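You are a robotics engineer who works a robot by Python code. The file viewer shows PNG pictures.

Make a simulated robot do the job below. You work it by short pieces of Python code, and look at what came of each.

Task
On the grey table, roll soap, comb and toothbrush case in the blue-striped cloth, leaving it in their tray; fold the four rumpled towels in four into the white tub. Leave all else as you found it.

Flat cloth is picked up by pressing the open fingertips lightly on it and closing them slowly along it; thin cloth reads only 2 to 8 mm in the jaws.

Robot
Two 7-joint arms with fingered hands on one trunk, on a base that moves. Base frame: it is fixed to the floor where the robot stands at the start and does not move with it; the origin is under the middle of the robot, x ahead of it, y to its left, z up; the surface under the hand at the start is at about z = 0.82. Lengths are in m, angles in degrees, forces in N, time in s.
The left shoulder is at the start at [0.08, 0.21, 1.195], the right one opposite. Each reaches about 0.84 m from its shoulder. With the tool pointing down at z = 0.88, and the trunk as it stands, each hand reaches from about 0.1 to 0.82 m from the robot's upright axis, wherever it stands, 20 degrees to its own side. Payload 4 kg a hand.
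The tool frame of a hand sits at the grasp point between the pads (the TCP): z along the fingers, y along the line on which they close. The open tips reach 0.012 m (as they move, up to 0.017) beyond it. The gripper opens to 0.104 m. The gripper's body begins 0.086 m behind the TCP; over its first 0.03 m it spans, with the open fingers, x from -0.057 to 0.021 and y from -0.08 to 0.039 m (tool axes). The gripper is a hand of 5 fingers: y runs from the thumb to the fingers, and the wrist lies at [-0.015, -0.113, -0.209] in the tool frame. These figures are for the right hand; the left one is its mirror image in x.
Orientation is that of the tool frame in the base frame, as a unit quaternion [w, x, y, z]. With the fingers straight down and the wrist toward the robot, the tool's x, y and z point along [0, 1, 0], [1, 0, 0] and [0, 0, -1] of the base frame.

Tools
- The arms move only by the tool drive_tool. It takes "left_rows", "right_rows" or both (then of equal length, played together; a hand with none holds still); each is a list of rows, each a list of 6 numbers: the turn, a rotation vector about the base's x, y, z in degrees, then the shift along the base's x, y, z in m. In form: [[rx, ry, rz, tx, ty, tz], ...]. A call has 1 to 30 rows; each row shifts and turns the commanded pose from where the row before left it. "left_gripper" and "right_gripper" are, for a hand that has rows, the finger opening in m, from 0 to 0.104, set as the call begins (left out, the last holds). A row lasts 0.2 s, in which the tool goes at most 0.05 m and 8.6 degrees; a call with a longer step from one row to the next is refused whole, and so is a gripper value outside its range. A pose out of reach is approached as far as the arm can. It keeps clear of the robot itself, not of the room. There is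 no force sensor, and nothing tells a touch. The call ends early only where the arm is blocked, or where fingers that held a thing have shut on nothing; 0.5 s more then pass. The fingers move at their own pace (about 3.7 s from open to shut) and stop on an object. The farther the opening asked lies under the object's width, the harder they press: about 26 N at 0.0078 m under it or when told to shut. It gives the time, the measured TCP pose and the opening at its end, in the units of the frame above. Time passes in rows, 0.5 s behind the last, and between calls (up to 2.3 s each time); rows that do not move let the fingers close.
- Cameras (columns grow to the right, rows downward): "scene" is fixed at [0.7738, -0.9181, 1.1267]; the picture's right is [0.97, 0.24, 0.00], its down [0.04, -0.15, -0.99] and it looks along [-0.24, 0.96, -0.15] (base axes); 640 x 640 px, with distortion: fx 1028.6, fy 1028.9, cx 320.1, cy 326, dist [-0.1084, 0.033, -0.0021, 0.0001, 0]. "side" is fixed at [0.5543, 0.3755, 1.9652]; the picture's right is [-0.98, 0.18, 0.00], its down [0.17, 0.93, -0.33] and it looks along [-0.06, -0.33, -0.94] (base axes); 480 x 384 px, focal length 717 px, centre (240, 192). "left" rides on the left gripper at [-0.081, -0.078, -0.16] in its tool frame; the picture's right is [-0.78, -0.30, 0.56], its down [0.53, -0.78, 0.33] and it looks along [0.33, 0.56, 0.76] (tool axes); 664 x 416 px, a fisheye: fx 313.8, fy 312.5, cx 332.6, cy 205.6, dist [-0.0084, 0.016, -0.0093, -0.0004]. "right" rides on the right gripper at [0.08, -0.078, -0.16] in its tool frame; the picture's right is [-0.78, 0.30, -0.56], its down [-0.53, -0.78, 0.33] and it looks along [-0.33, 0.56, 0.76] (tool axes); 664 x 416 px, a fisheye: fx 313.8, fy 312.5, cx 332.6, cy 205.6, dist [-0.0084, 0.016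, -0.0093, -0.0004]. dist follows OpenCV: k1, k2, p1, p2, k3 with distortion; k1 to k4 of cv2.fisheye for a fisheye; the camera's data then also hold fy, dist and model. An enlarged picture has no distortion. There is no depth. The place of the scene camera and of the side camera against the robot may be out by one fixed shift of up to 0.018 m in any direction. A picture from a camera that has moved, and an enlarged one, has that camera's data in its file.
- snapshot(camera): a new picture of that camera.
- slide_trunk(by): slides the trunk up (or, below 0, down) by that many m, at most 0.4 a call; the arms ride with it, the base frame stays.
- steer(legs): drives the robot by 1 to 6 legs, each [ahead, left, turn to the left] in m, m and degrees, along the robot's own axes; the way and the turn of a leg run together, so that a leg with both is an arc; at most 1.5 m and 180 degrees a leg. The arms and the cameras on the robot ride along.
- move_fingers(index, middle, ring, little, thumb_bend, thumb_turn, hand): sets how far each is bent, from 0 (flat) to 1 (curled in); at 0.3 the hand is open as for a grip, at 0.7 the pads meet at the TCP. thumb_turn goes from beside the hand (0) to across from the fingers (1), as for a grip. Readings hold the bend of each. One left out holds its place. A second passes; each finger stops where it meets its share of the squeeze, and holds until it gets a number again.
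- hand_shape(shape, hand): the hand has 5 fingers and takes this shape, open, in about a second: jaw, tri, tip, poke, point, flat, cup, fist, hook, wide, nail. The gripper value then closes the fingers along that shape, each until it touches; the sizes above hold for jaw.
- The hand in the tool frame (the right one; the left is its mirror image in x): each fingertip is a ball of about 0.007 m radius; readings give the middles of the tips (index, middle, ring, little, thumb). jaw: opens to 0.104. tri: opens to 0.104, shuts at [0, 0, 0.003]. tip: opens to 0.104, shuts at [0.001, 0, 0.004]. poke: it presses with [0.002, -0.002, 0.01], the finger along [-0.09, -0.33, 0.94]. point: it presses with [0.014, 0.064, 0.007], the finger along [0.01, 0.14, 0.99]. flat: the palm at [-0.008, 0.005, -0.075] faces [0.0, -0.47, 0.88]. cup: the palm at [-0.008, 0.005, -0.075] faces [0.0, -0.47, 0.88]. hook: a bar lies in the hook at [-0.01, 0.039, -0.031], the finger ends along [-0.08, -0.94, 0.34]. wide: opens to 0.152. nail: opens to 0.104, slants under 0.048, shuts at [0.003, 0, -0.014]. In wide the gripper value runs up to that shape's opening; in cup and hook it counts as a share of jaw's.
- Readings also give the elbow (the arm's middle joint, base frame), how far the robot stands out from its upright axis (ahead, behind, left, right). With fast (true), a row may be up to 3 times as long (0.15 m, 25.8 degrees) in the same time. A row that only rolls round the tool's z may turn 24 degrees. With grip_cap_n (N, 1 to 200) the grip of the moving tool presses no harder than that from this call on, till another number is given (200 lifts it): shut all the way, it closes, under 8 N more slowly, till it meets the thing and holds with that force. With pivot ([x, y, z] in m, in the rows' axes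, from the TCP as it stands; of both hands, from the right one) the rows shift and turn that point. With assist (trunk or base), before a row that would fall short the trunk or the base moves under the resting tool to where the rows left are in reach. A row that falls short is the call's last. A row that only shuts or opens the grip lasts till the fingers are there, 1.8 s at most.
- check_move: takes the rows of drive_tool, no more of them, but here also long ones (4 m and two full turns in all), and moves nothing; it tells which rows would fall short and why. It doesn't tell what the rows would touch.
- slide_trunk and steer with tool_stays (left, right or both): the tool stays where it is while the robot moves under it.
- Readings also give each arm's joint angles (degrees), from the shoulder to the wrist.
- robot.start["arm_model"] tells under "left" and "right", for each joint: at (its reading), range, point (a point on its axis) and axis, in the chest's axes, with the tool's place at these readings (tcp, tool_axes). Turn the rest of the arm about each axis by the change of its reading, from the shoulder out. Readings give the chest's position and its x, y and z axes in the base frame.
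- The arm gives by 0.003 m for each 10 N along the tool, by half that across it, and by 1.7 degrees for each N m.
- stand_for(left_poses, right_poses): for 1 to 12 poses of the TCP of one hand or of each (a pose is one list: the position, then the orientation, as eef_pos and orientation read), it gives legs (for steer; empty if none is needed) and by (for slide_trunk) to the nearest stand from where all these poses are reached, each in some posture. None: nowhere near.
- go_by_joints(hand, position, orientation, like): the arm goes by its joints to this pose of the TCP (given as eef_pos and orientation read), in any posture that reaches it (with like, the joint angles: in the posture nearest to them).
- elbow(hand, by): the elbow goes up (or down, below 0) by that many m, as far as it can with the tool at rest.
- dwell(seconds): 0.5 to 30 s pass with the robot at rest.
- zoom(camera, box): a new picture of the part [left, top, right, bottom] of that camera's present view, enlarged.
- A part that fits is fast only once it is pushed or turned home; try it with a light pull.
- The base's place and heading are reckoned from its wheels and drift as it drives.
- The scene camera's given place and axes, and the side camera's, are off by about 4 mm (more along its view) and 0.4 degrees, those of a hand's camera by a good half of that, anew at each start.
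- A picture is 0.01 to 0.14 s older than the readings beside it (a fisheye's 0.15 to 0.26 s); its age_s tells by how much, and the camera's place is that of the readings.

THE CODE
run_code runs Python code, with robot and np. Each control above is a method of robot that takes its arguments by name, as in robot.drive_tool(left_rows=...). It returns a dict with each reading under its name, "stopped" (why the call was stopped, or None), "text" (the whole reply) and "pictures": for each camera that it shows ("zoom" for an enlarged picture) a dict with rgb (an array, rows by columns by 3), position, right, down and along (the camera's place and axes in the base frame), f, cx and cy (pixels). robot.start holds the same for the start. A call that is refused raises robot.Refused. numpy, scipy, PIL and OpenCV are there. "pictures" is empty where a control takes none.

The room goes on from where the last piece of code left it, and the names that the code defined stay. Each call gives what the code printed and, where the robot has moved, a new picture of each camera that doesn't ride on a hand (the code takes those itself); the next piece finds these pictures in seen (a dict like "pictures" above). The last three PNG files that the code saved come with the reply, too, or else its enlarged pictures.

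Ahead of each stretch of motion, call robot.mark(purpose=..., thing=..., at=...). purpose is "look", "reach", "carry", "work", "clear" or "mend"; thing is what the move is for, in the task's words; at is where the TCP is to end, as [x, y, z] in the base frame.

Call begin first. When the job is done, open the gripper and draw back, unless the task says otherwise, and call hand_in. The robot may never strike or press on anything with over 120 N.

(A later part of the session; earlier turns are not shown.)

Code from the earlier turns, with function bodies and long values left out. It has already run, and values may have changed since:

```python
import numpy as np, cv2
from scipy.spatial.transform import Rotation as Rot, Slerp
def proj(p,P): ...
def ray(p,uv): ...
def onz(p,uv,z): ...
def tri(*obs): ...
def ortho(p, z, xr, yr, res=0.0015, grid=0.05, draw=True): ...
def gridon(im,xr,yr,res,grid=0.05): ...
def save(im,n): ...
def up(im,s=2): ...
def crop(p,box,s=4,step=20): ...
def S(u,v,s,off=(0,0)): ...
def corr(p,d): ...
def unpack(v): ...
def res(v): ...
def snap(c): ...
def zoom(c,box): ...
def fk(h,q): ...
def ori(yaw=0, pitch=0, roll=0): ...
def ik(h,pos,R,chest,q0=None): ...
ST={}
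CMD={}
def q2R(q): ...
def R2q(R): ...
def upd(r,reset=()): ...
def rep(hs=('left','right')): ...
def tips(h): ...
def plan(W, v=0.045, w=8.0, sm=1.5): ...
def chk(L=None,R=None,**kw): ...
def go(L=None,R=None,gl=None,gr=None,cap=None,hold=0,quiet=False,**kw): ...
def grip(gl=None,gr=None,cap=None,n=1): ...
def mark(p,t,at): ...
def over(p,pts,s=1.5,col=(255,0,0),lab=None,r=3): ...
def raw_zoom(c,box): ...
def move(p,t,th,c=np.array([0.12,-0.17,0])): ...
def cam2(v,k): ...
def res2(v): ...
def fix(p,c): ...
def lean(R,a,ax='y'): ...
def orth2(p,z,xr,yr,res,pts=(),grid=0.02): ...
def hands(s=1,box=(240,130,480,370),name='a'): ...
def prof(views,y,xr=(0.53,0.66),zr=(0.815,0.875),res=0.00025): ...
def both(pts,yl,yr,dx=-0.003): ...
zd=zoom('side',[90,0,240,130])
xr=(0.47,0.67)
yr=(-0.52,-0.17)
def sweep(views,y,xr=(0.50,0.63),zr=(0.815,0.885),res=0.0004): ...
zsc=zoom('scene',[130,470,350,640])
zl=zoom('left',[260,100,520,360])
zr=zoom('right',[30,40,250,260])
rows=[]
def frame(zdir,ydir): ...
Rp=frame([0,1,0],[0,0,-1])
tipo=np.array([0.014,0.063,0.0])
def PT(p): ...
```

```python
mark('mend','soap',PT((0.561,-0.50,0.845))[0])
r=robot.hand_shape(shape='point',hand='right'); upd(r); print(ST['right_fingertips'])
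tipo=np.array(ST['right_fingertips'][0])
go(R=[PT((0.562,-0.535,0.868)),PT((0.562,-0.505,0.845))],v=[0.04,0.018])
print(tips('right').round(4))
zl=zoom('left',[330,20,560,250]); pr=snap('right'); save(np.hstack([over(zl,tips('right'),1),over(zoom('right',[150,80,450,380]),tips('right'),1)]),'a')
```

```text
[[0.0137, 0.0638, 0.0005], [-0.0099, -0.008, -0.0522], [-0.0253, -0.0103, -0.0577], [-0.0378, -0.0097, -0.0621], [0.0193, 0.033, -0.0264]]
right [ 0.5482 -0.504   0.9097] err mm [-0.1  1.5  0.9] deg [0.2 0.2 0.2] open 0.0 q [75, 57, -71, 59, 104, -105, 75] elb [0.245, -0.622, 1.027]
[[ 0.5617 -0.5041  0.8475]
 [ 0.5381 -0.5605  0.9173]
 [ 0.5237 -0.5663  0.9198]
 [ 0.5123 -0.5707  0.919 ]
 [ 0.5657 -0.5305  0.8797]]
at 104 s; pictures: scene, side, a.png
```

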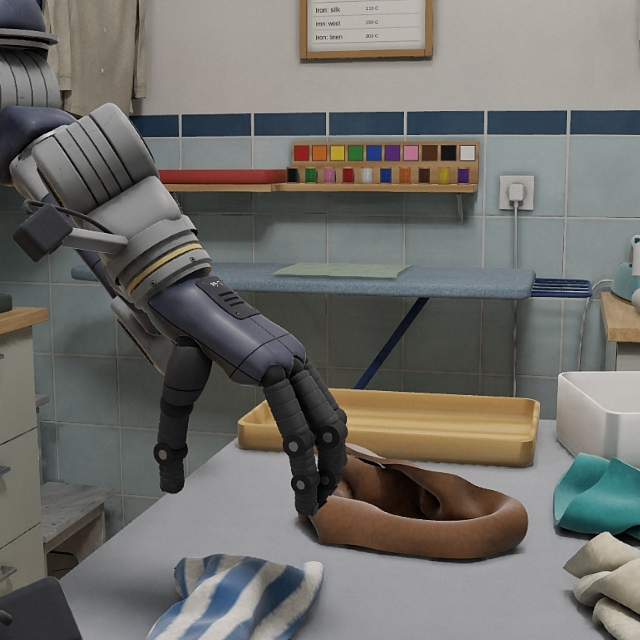

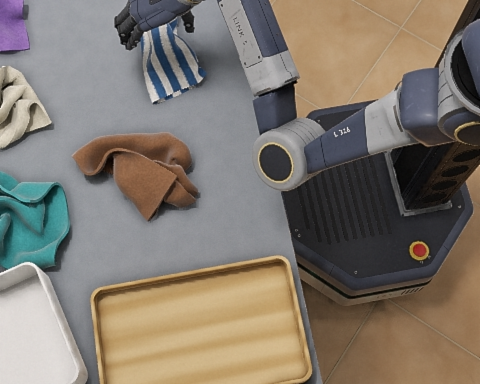

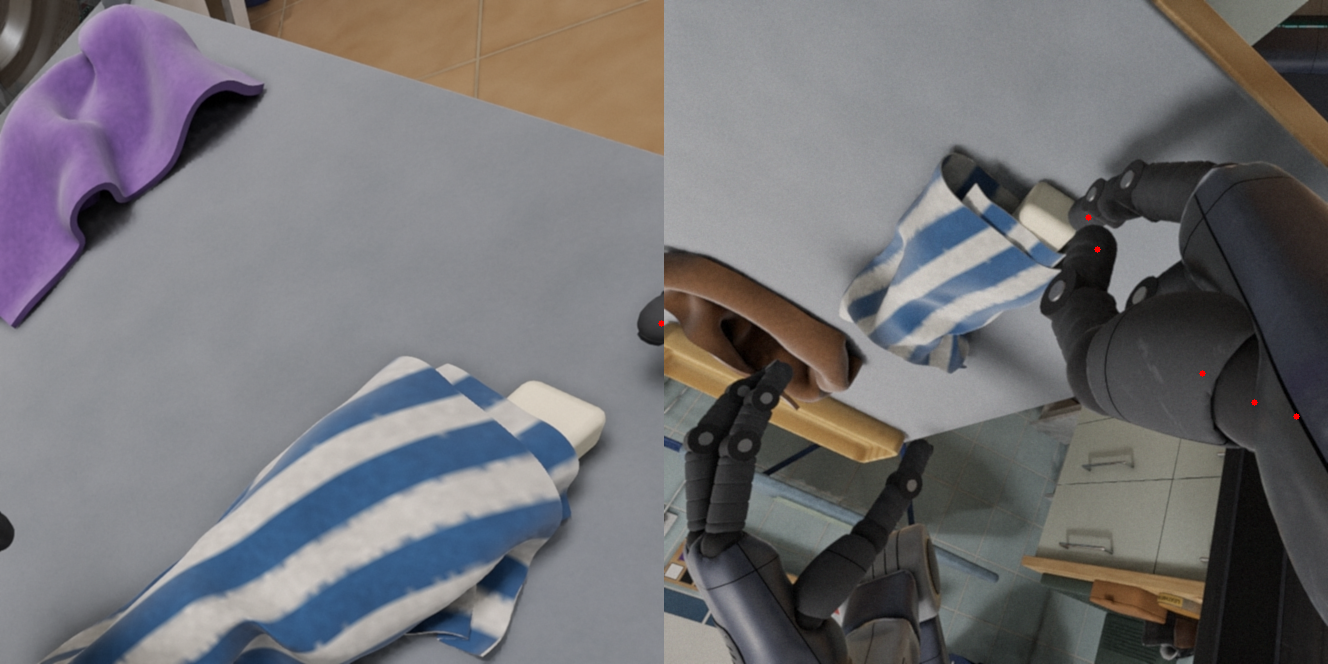

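```python
mark('mend','soap',PT((0.560,-0.445,0.8325))[0])
go(R=[PT((0.561,-0.495,0.8325)),PT((0.560,-0.447,0.8325))],v=[0.008,0.009])
print(tips('right')[0])
zl=zoom('left',[270,60,560,350]); save(np.hstack([zl['rgb'],zoom('right',[200,110,420,330])['rgb']]),'a')
```

```text
right [ 0.5455 -0.4462  0.8966] err mm [-0.8  1.3  0.3] deg [0.  0.2 0.2] open 0.096 q [77, 51, -74, 70, 101, -99, 82] elb [0.232, -0.606, 1.004]
[ 0.55892507 -0.44586178  0.83506178]
at 106 s; pictures: scene, side, a.png
```

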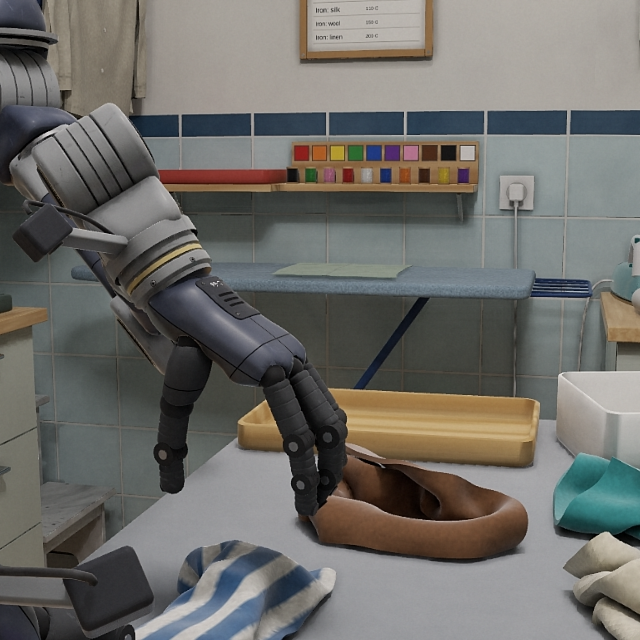

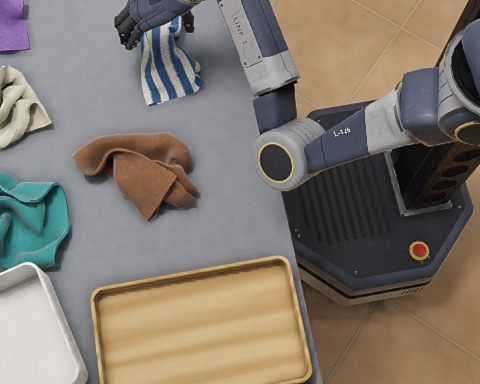

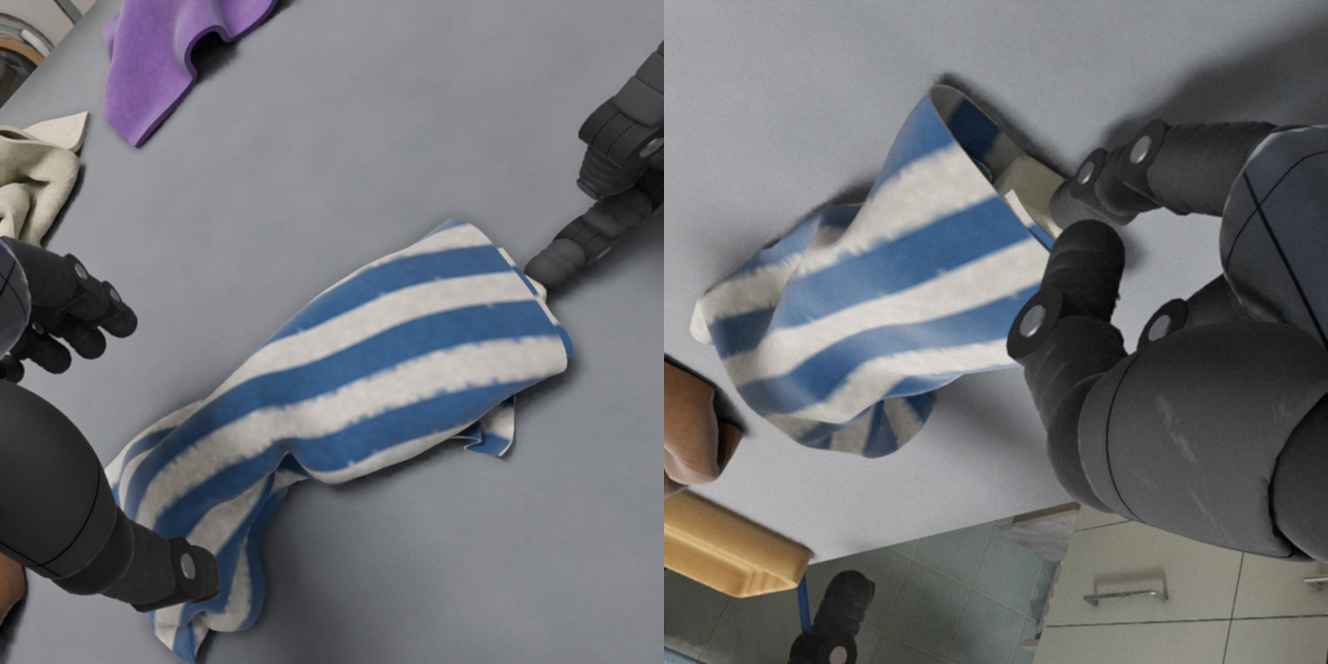

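```python
mark('mend','roll',[0.50,-0.50,0.93])
Rw=[PT((0.561,-0.485,0.842)),PT((0.555,-0.515,0.885)),((0.50,-0.50,0.94),ori(60))]
chk(R=Rw,v=[0.02,0.03,0.04])
```

```text
26 rows: every row is in reach
right fingertips at the last pose, as now bent (base frame): [[0.518, -0.437, 0.941], [0.505, -0.509, 0.998], [0.516, -0.519, 1.003], [0.527, -0.524, 1.008], [0.5, -0.463, 0.968]]
at 106 s; pictures: scene, side
```

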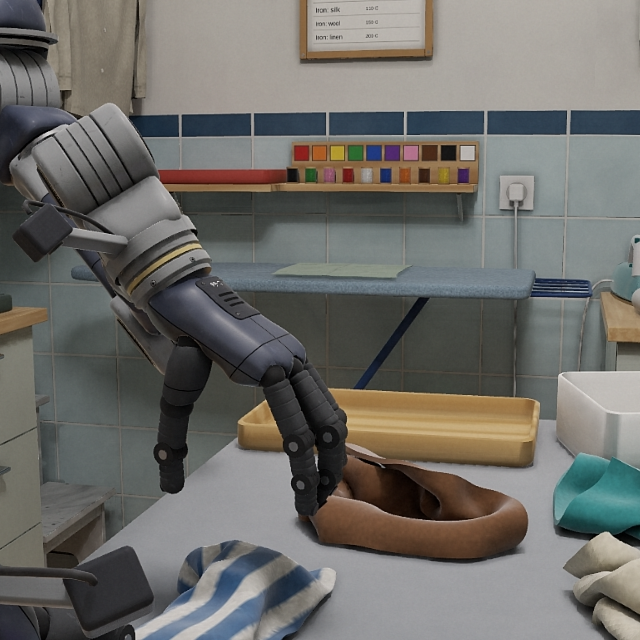

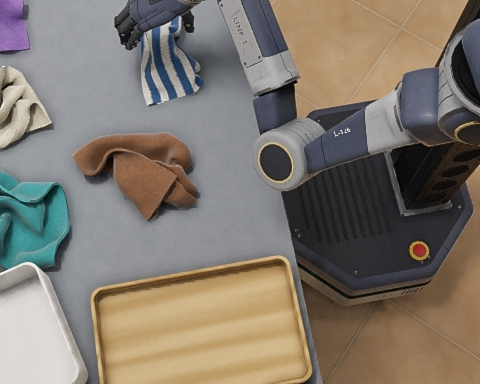

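```python
Rw=[PT((0.561,-0.485,0.842)),PT((0.555,-0.515,0.885)),((0.49,-0.46,0.915),lean(ori(65),-12))]
Lw=[None,None,((0.495,-0.225,0.905),lean(ori(-65),-12))]
go(L=Lw,R=Rw,v=[0.02,0.03,0.04],gl=0.03)
r=robot.hand_shape(shape='jaw',hand='right'); upd(r); print(ST['right_opening'])
zl=zoom('left',[200,20,520,340]); zr=zoom('right',[144,20,464,340]); save(np.hstack([zl['rgb'],zr['rgb']]),'a')
```

```text
left [ 0.4918 -0.2236  0.9057] err mm [-3.2  1.4  0.7] deg [-0.2  0.1 -0.2] open 0.0283 q [23, 29, -71, 117, 25, -80, -5] elb [0.321, 0.114, 0.929]
right [ 0.4895 -0.4576  0.915 ] err mm [-0.5  2.4  0. ] deg [-0.   0.1  0. ] open 0.0 q [100, 46, -79, 114, 83, -85, -63] elb [0.141, -0.582, 0.982]
0.0941
at 112 s; pictures: scene, side, a.png
```

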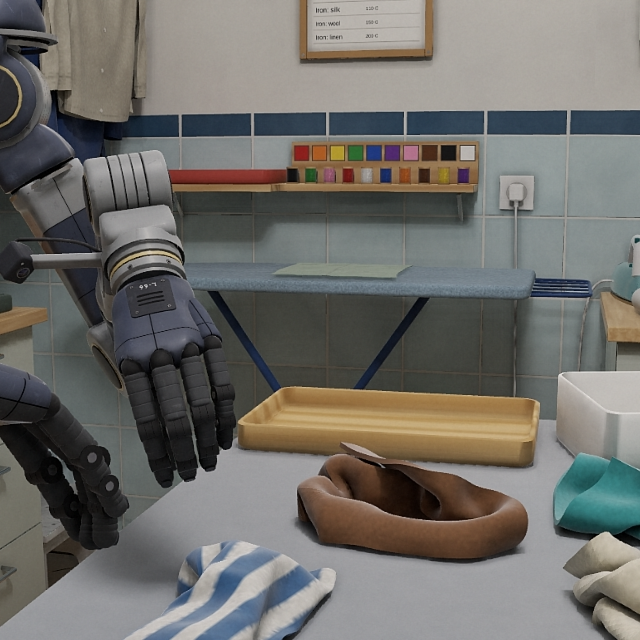

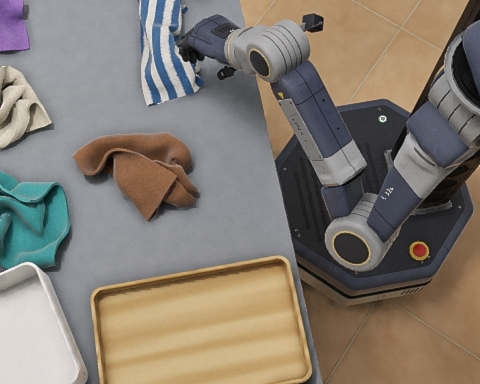

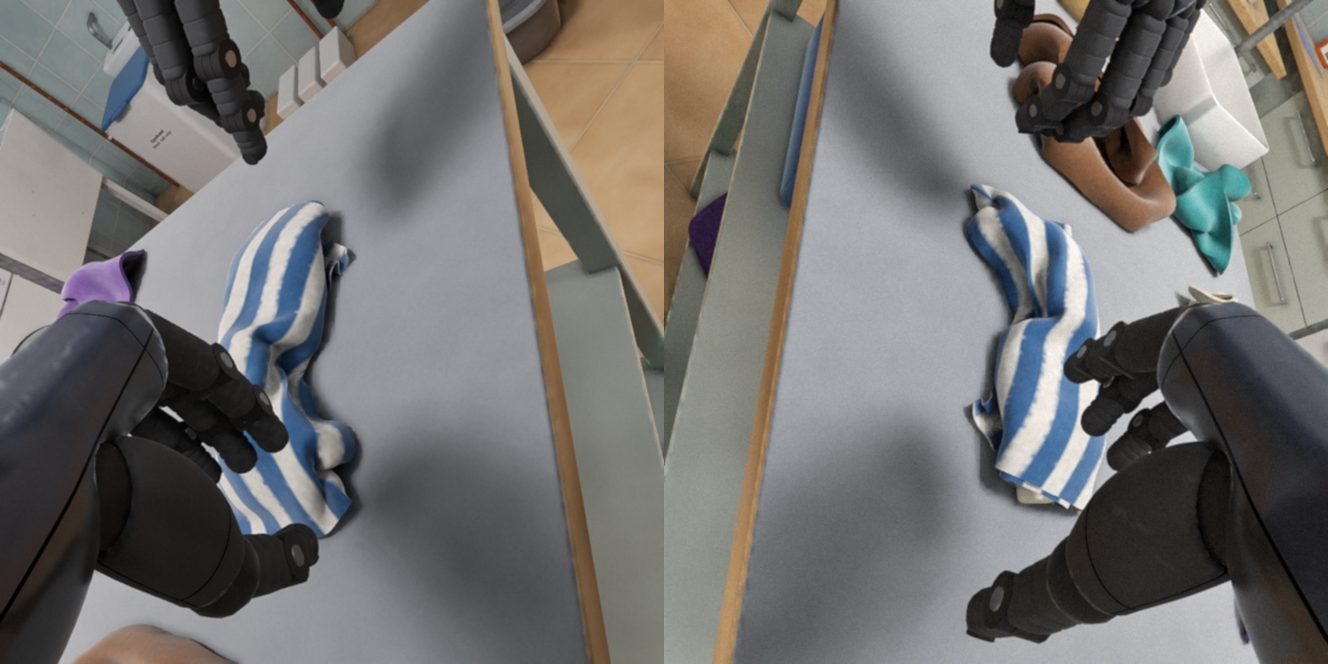

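```python
def zp(c,P,size):
    p=snap(c); u=proj(p,P); H,W=p['rgb'].shape[:2]; h=size/2
    x=min(max(u[0],h),W-h); y=min(max(u[1],h),H-h); return zoom(c,[x-h,y-h,x+h,y+h])
def tick(im,step=100):
    im=im.copy()
    for u in range(step,im.shape[1],step): cv2.line(im,(u,0),(u,6),(255,0,0),1); cv2.putText(im,str(u),(u-12,18),0,0.35,(255,0,0),1,cv2.LINE_AA)
    for v in range(step,im.shape[0],step): cv2.line(im,(0,v),(6,v),(255,0,0),1); cv2.putText(im,str(v),(8,v+4),0,0.35,(255,0,0),1,cv2.LINE_AA)
    return im
a1=zp('left',(0.53,-0.235,0.83),110); a2=zp('right',(0.53,-0.235,0.83),90); b1=zp('left',(0.53,-0.395,0.83),80); b2=zp('right',(0.53,-0.395,0.83),110)
save(np.hstack([tick(a1['rgb']),tick(a2['rgb'])]),'a'); save(np.hstack([tick(b1['rgb']),tick(b2['rgb'])]),'b')
```

```text
at 115 s; pictures: a.png, b.png
```

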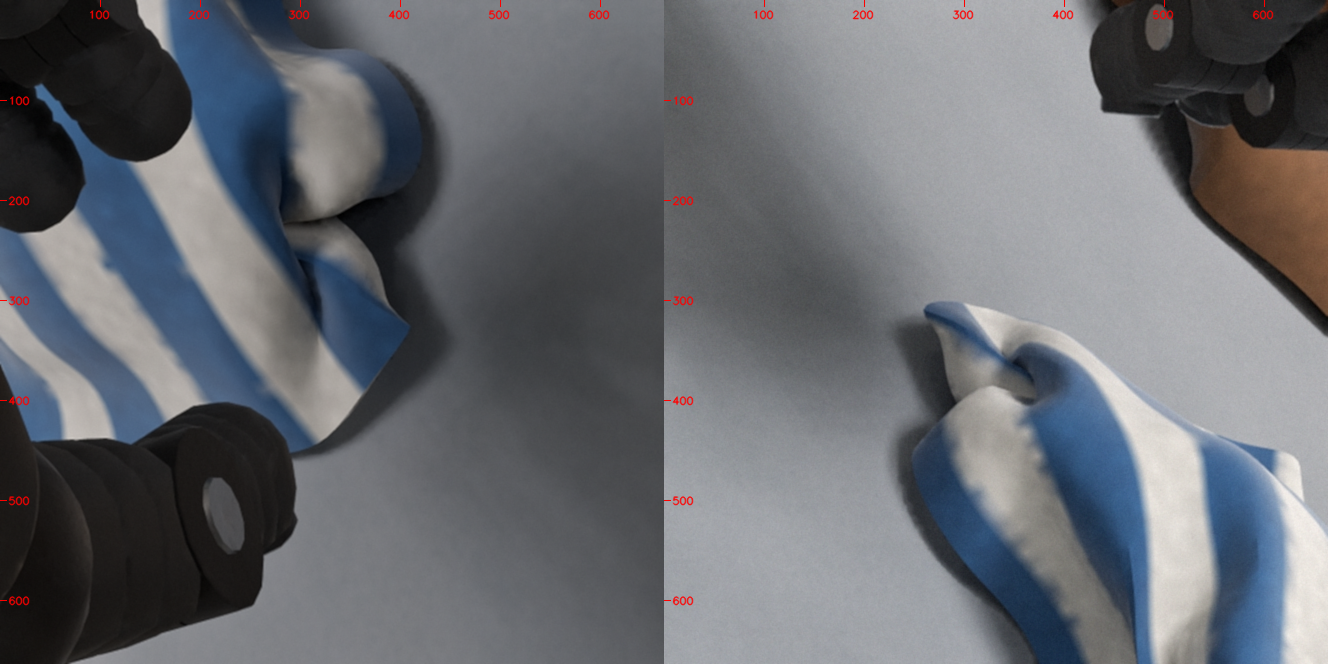

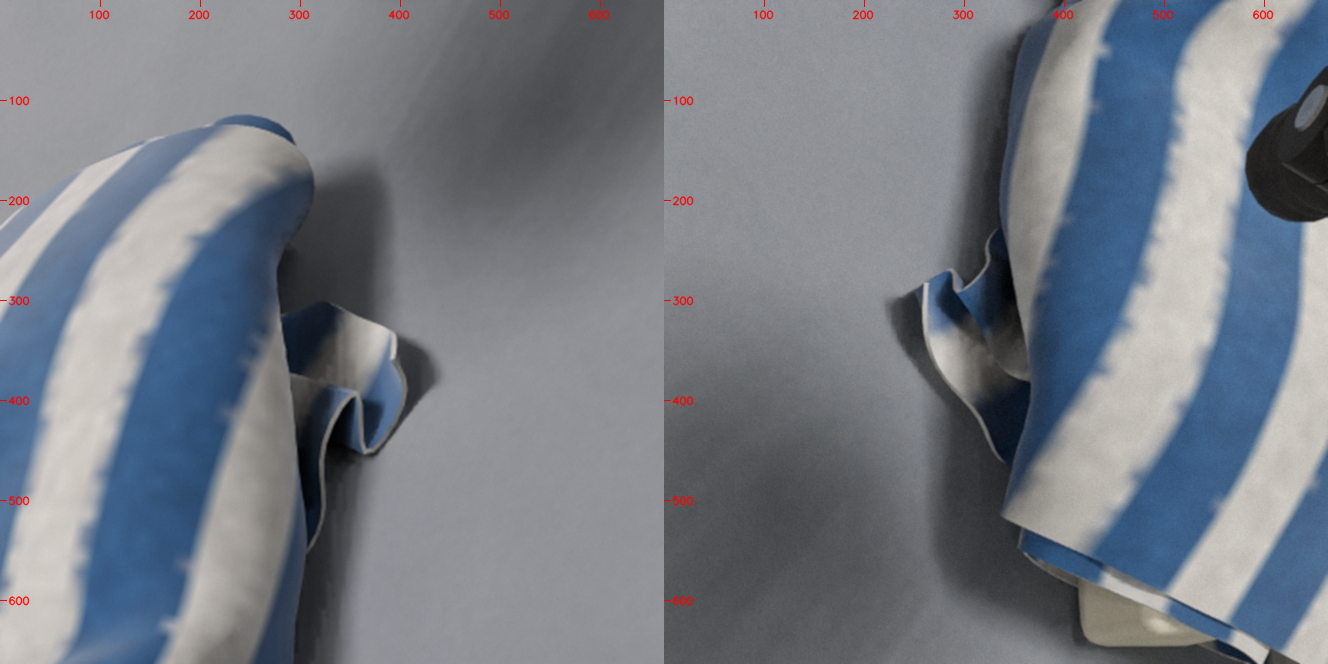

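```python
print('L tip',tri((a1,(410,326)),(a2,(262,310))))
print('L crease',tri((a1,(300,225)),(a2,(335,388))))
print('R corner',tri((b1,(393,358)),(b2,(262,284))))
print('R pleat',tri((b1,(355,393)),(b2,(295,290))), tri((b1,(368,452)),(b2,(285,270))))
print('R mouth',onz(b2,(340,517),0.84),onz(b2,(470,645),0.825))
xr=(0.47,0.63); yr=(-0.47,-0.17)
zd=zoom('side',[120,0,240,120])
save(np.vstack([np.hstack([ortho(a1,0.833,xr,yr,0.0005,0.02),ortho(b2,0.83,xr,yr,0.0005,0.02)]),np.hstack([ortho(zd,0.835,xr,yr,0.0005,0.02),ortho(zl,0.835,xr,yr,0.0005,0.02)])]),'a')
```

```text
L tip (array([ 0.51167579, -0.23217052,  0.82844588]), [0.0014, 0.0014])
L crease (array([ 0.52455113, -0.24740312,  0.83610868]), [0.0032, 0.0032])
R corner (array([ 0.51628625, -0.38880988,  0.82810683]), [0.0017, 0.0017])
R pleat (array([ 0.5240336 , -0.38760369,  0.82653921]), [0.0018, 0.0018]) (array([ 0.52618985, -0.3817707 ,  0.82076941]), [0.0017, 0.0017])
R mouth [ 0.52011049 -0.42900397  0.84      ] [ 0.5589429  -0.44276424  0.825     ]
at 117 s; pictures: a.png
```

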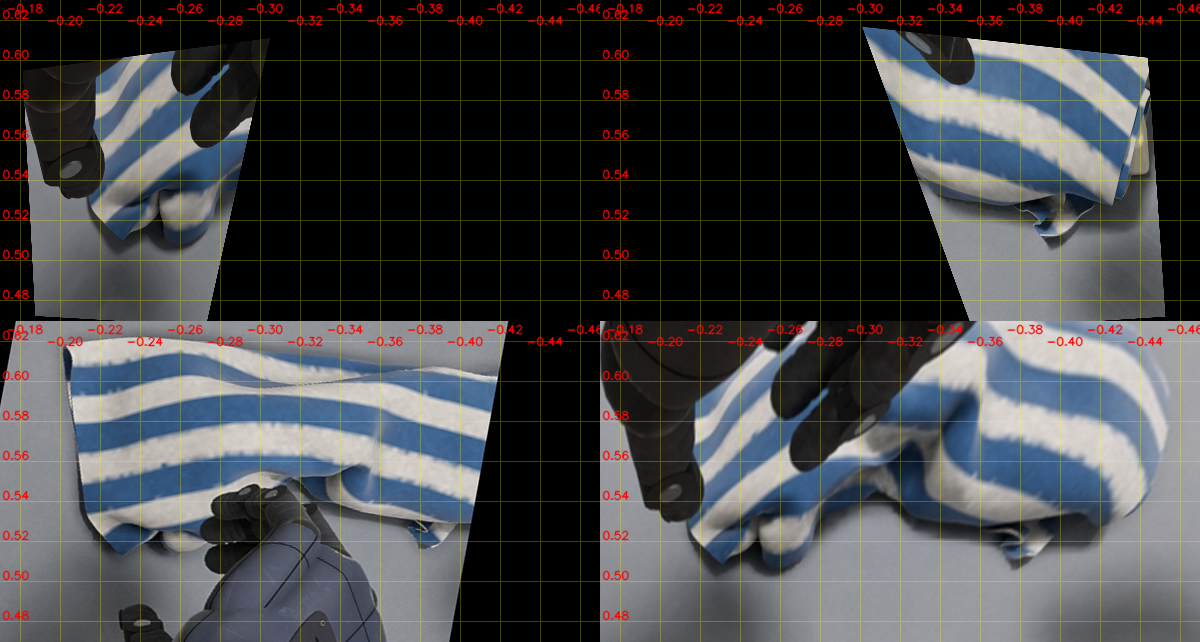

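```python
RL=lean(ori(-88,3),-26); RR=lean(ori(86,3),-26)
Lw=[((0.518,-0.234,0.862),RL),((0.519,-0.234,0.8325),RL)]
Rw=[((0.514,-0.40,0.866),RR),((0.515,-0.394,0.8325),RR)]
chk(L=Lw,R=Rw,v=[0.02,0.012])
```

```text
9 rows: every row is in reach
left fingertips at the last pose, as now bent (base frame): [[0.512, -0.255, 0.828], [0.528, -0.254, 0.836], [0.541, -0.254, 0.847], [0.549, -0.255, 0.864], [0.517, -0.21, 0.829]]
right fingertips at the last pose, as now bent (base frame): [[0.512, -0.332, 0.832], [0.528, -0.334, 0.838], [0.541, -0.334, 0.848], [0.546, -0.339, 0.873], [0.512, -0.451, 0.826]]
at 119 s; pictures: scene, side
```

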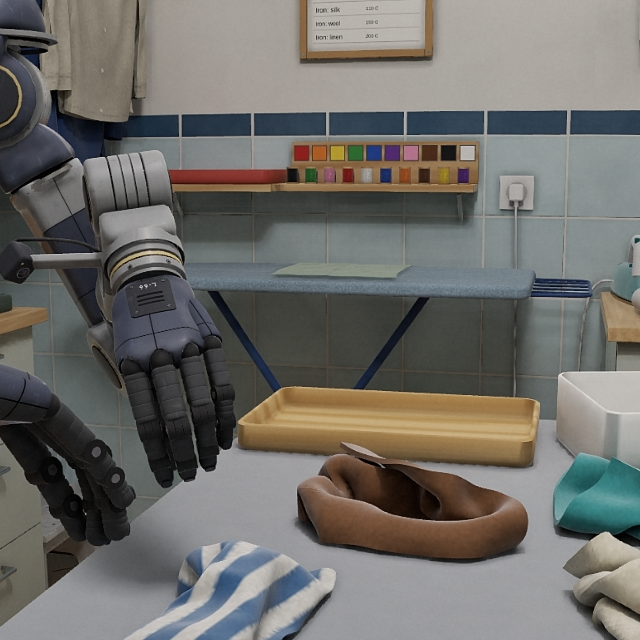

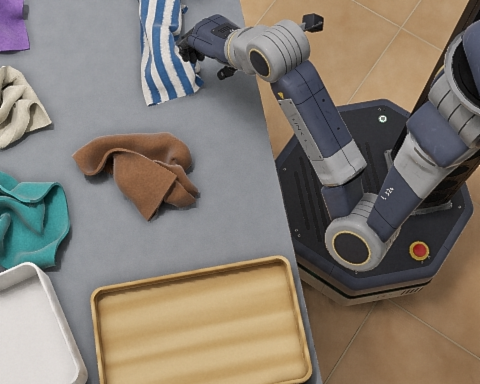

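```python
mark('mend','blue-striped cloth',[0.519,-0.234,0.8325])
go(L=Lw,R=Rw,v=[0.008,0.012],gl=0.032,gr=0.034)
print(tips('left').round(4)); print(tips('right').round(4))
z1=hands(name='a')
grip(gl=0.0,gr=0.0,cap=22,n=6)
z2_=hands(name='b')
```

```text
left [ 0.5156 -0.2325  0.835 ] err mm [-3.4  1.5  2.5] deg [-0.3  0.  -0.1] open 0.0297 q [38, 27, -88, 106, 30, -57, -39] elb [0.295, 0.142, 0.929]
right [ 0.5133 -0.3916  0.8341] err mm [-1.7  2.4  1.6] deg [-0.2  0.1  0.1] open 0.0344 q [104, 34, -97, 108, 75, -74, -95] elb [0.138, -0.538, 0.949]
[[ 0.5115 -0.2562  0.8304]
 [ 0.5271 -0.2551  0.8373]
 [ 0.5411 -0.2559  0.8488]
 [ 0.5484 -0.2565  0.8662]
 [ 0.5176 -0.2101  0.831 ]]
[[ 0.5101 -0.3668  0.8298]
 [ 0.5263 -0.3679  0.8368]
 [ 0.5387 -0.3694  0.8467]
 [ 0.548  -0.3678  0.8659]
 [ 0.5144 -0.4162  0.8307]]
left [ 0.5155 -0.2324  0.8354] err mm [-3.5  1.6  2.9] deg [-0.3  0.1 -0.1] open 0.0 q [38, 27, -88, 106, 31, -57, -40] elb [0.295, 0.142, 0.929]
right [ 0.5132 -0.3913  0.8344] err mm [-1.8  2.7  1.9] deg [0.1 0.3 0.2] open 0.0 q [104, 34, -97, 108, 75, -74, -95] elb [0.139, -0.5391, 0.949]
at 126 s; pictures: scene, side, a.png, b.png
```

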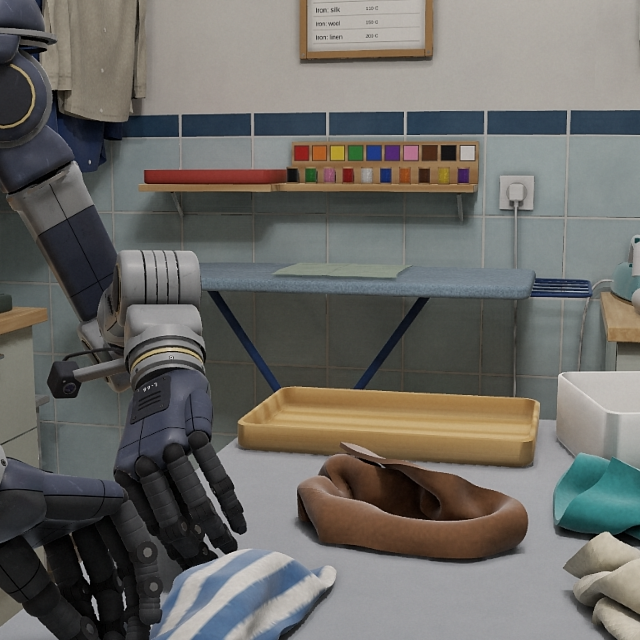

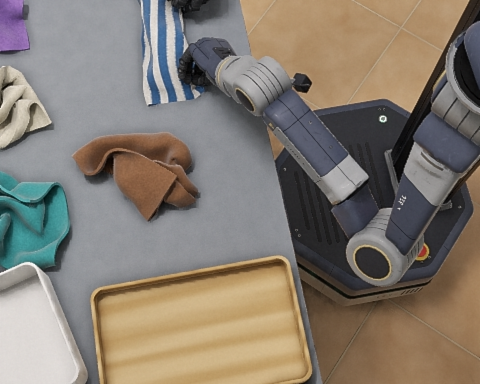

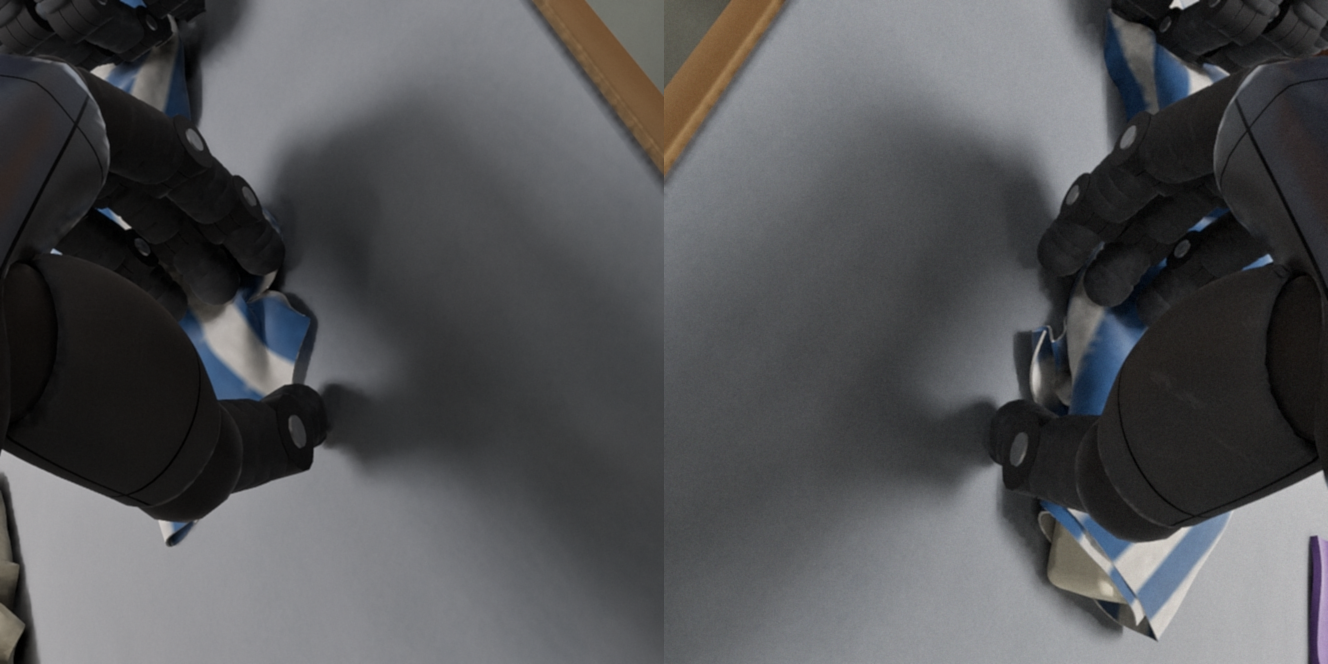

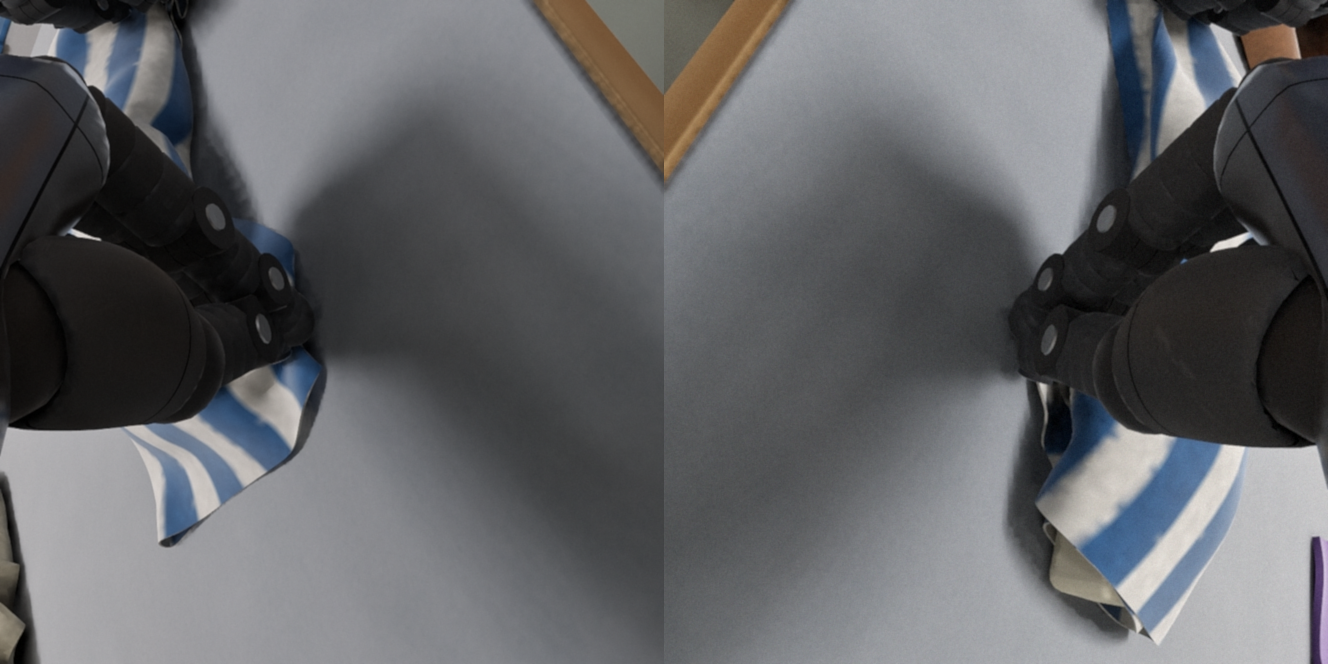

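```python
go(L=[((0.517,-0.230,0.862),None)],R=[((0.513,-0.399,0.862),None)],v=0.012)
print(tips('left').round(4)); print(tips('right').round(4))
z2_=hands(name='b',box=(220,90,500,370))
```

```text
left [ 0.5139 -0.229   0.8623] err mm [-3.1  1.   0.3] deg [-0.2  0.3 -0.1] open 0.0 q [35, 30, -85, 110, 32, -62, -37] elb [0.307, 0.144, 0.934]
right [ 0.5119 -0.3965  0.8627] err mm [-1.1  2.5  0.7] deg [-0.   0.2  0. ] open 0.0 q [101, 37, -92, 111, 78, -77, -91] elb [0.144, -0.55, 0.955]
[[ 0.509  -0.2336  0.8552]
 [ 0.5265 -0.2329  0.8635]
 [ 0.5393 -0.2321  0.8744]
 [ 0.5463 -0.2322  0.8915]
 [ 0.516  -0.2258  0.8619]]
[[ 0.5069 -0.3926  0.8565]
 [ 0.5248 -0.3953  0.8639]
 [ 0.536  -0.3944  0.8741]
 [ 0.5455 -0.3937  0.8929]
 [ 0.5132 -0.3998  0.8608]]
at 130 s; pictures: scene, side, b.png
```

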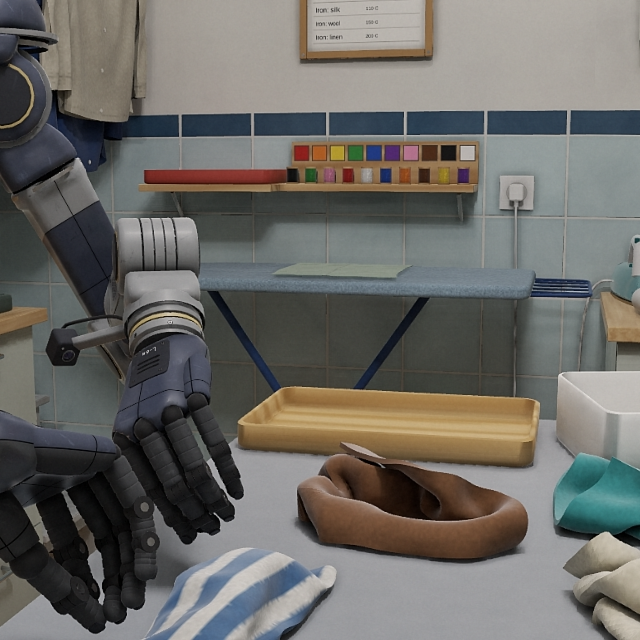

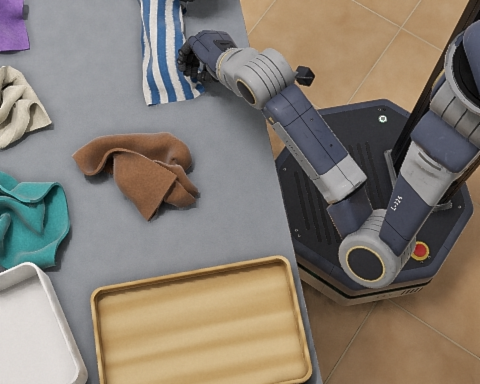

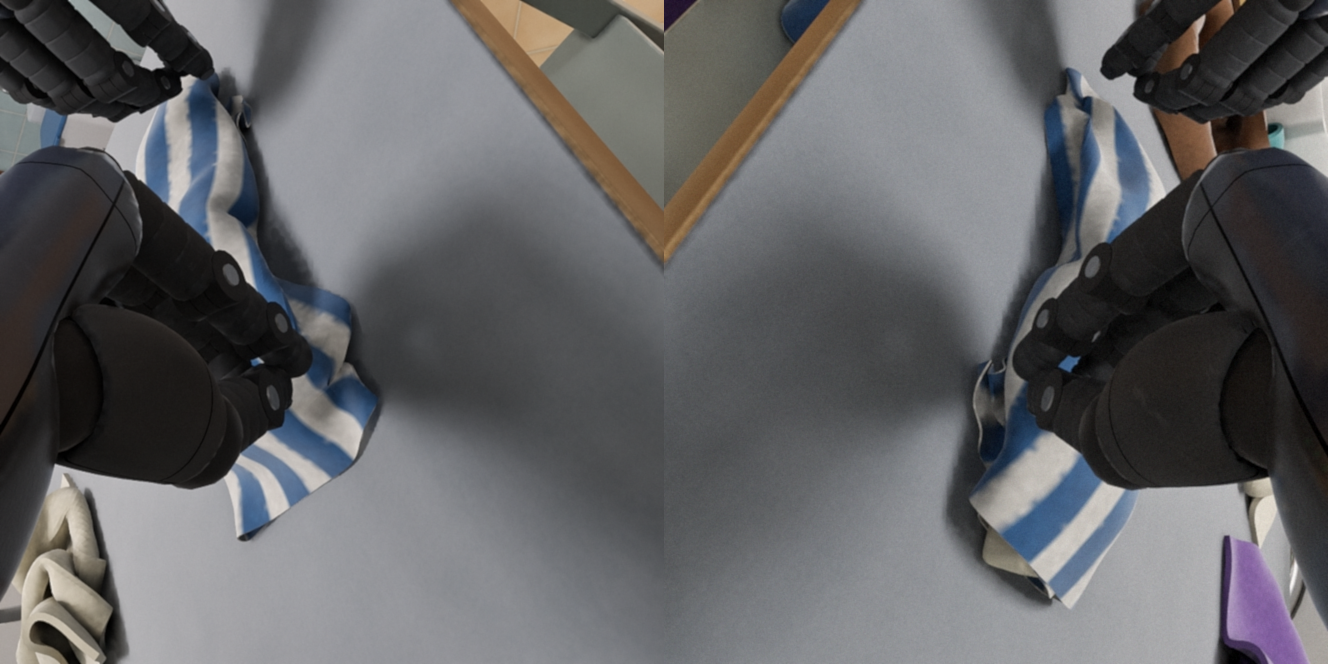

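```python
mark('mend','blue-striped cloth',[0.524,-0.236,0.831])
go(L=[((0.52,-0.232,0.885),ori(-86,2))],R=[((0.518,-0.41,0.89),ori(80,2))],v=0.012,w=7,gl=0.03,gr=0.03,quiet=True)
for h in ('left','right'):
    r=robot.hand_shape(shape='tip',hand=h); upd(r); print(h,ST[h+'_opening'],ST[h+'_bend'],ST[h+'_fingertips'])
rep()
zl=zoom('left',[200,20,520,340]); zr=zoom('right',[144,20,464,340]); save(np.hstack([zl['rgb'],zr['rgb']]),'a')
```

```text
left 0.0986 [0.3, 0.91, 0.92, 0.93, 0.34, 0.98] [[0.0, 0.0593, 0.0029], [0.0091, -0.0059, -0.0434], [0.0236, -0.0077, -0.05], [0.0363, -0.0095, -0.0568], [-0.0004, -0.0584, 0.0017]]
right 0.0972 [0.31, 0.91, 0.92, 0.94, 0.33, 0.97] [[0.0017, 0.058, 0.0018], [-0.0092, -0.0044, -0.0422], [-0.0252, -0.007, -0.0514], [-0.0371, -0.0086, -0.058], [0.0007, -0.0593, 0.0018]]
left [ 0.5173 -0.231   0.8855] err mm [-2.7  1.   0.5] deg [ 0.1 -0.   0. ] open 0.1039 q [20, 44, -66, 96, 61, -76, -28] elb [0.381, 0.129, 0.972]
right [ 0.5172 -0.4078  0.8906] err mm [-0.8  2.2  0.6] deg [-0.   0.1  0.2] open 0.0972 q [76, 51, -77, 99, 87, -89, -63] elb [0.234, -0.605, 1.002]
at 133 s; pictures: scene, side, a.png
```

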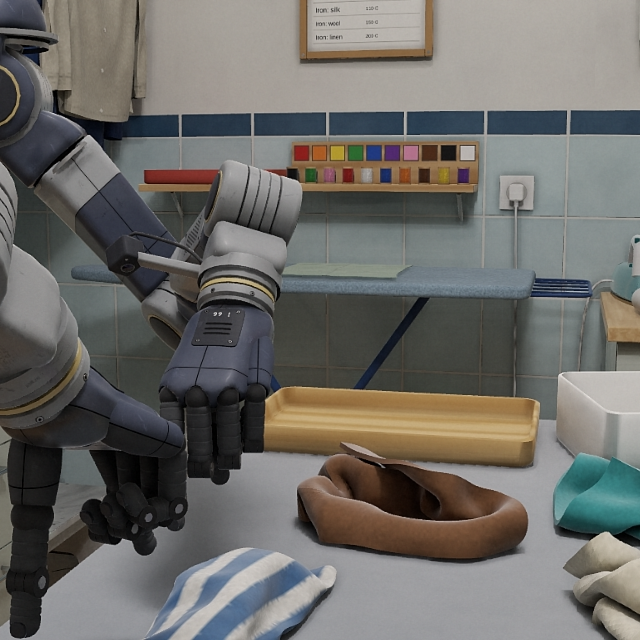

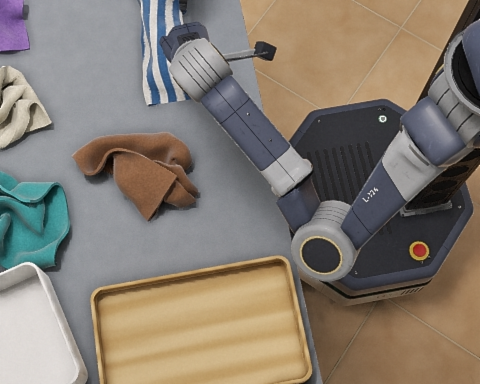

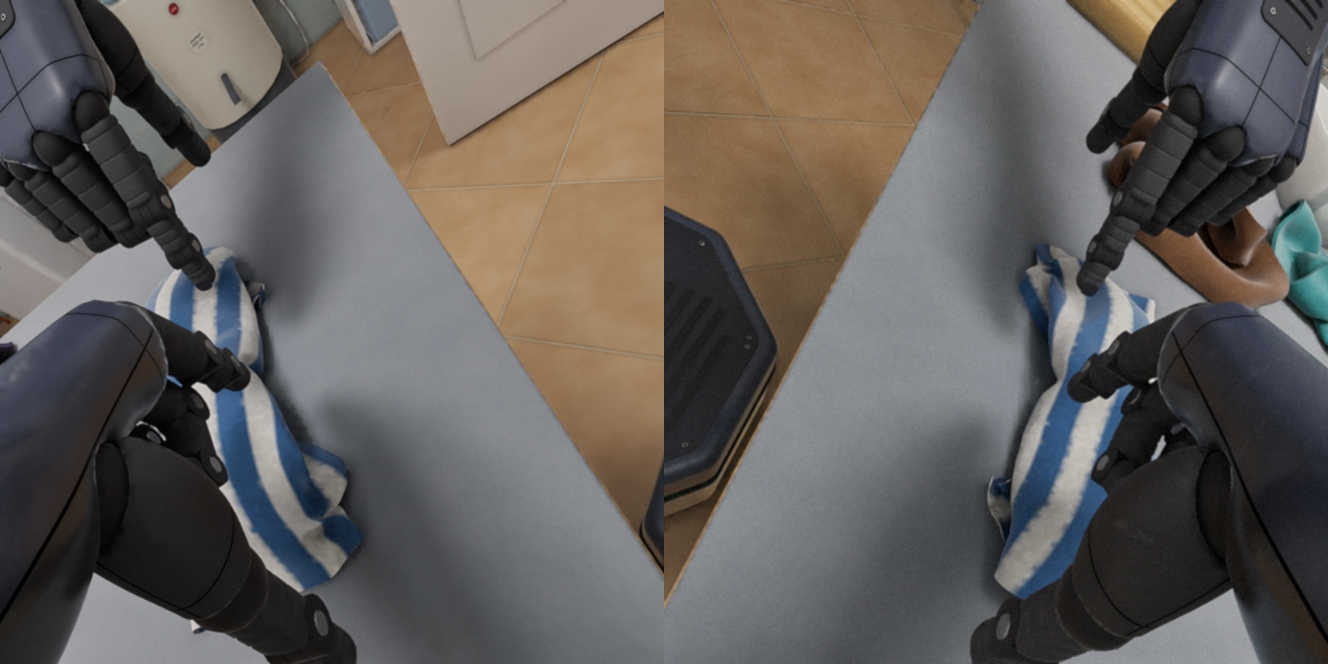

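```python
a1=zp('left',(0.53,-0.24,0.83),110); a2=zp('right',(0.53,-0.24,0.83),90); b1=zp('left',(0.53,-0.395,0.83),80); b2=zp('right',(0.53,-0.395,0.83),110)
save(np.hstack([tick(a1['rgb']),tick(a2['rgb'])]),'a'); save(np.hstack([tick(b1['rgb']),tick(b2['rgb'])]),'b')
save(np.hstack([ortho(a1,0.829,(0.49,0.57),(-0.30,-0.19),0.0002,0.01),ortho(b2,0.827,(0.49,0.57),(-0.45,-0.34),0.0002,0.01)]),'c')
```

```text
at 135 s; pictures: a.png, b.png, c.png
```

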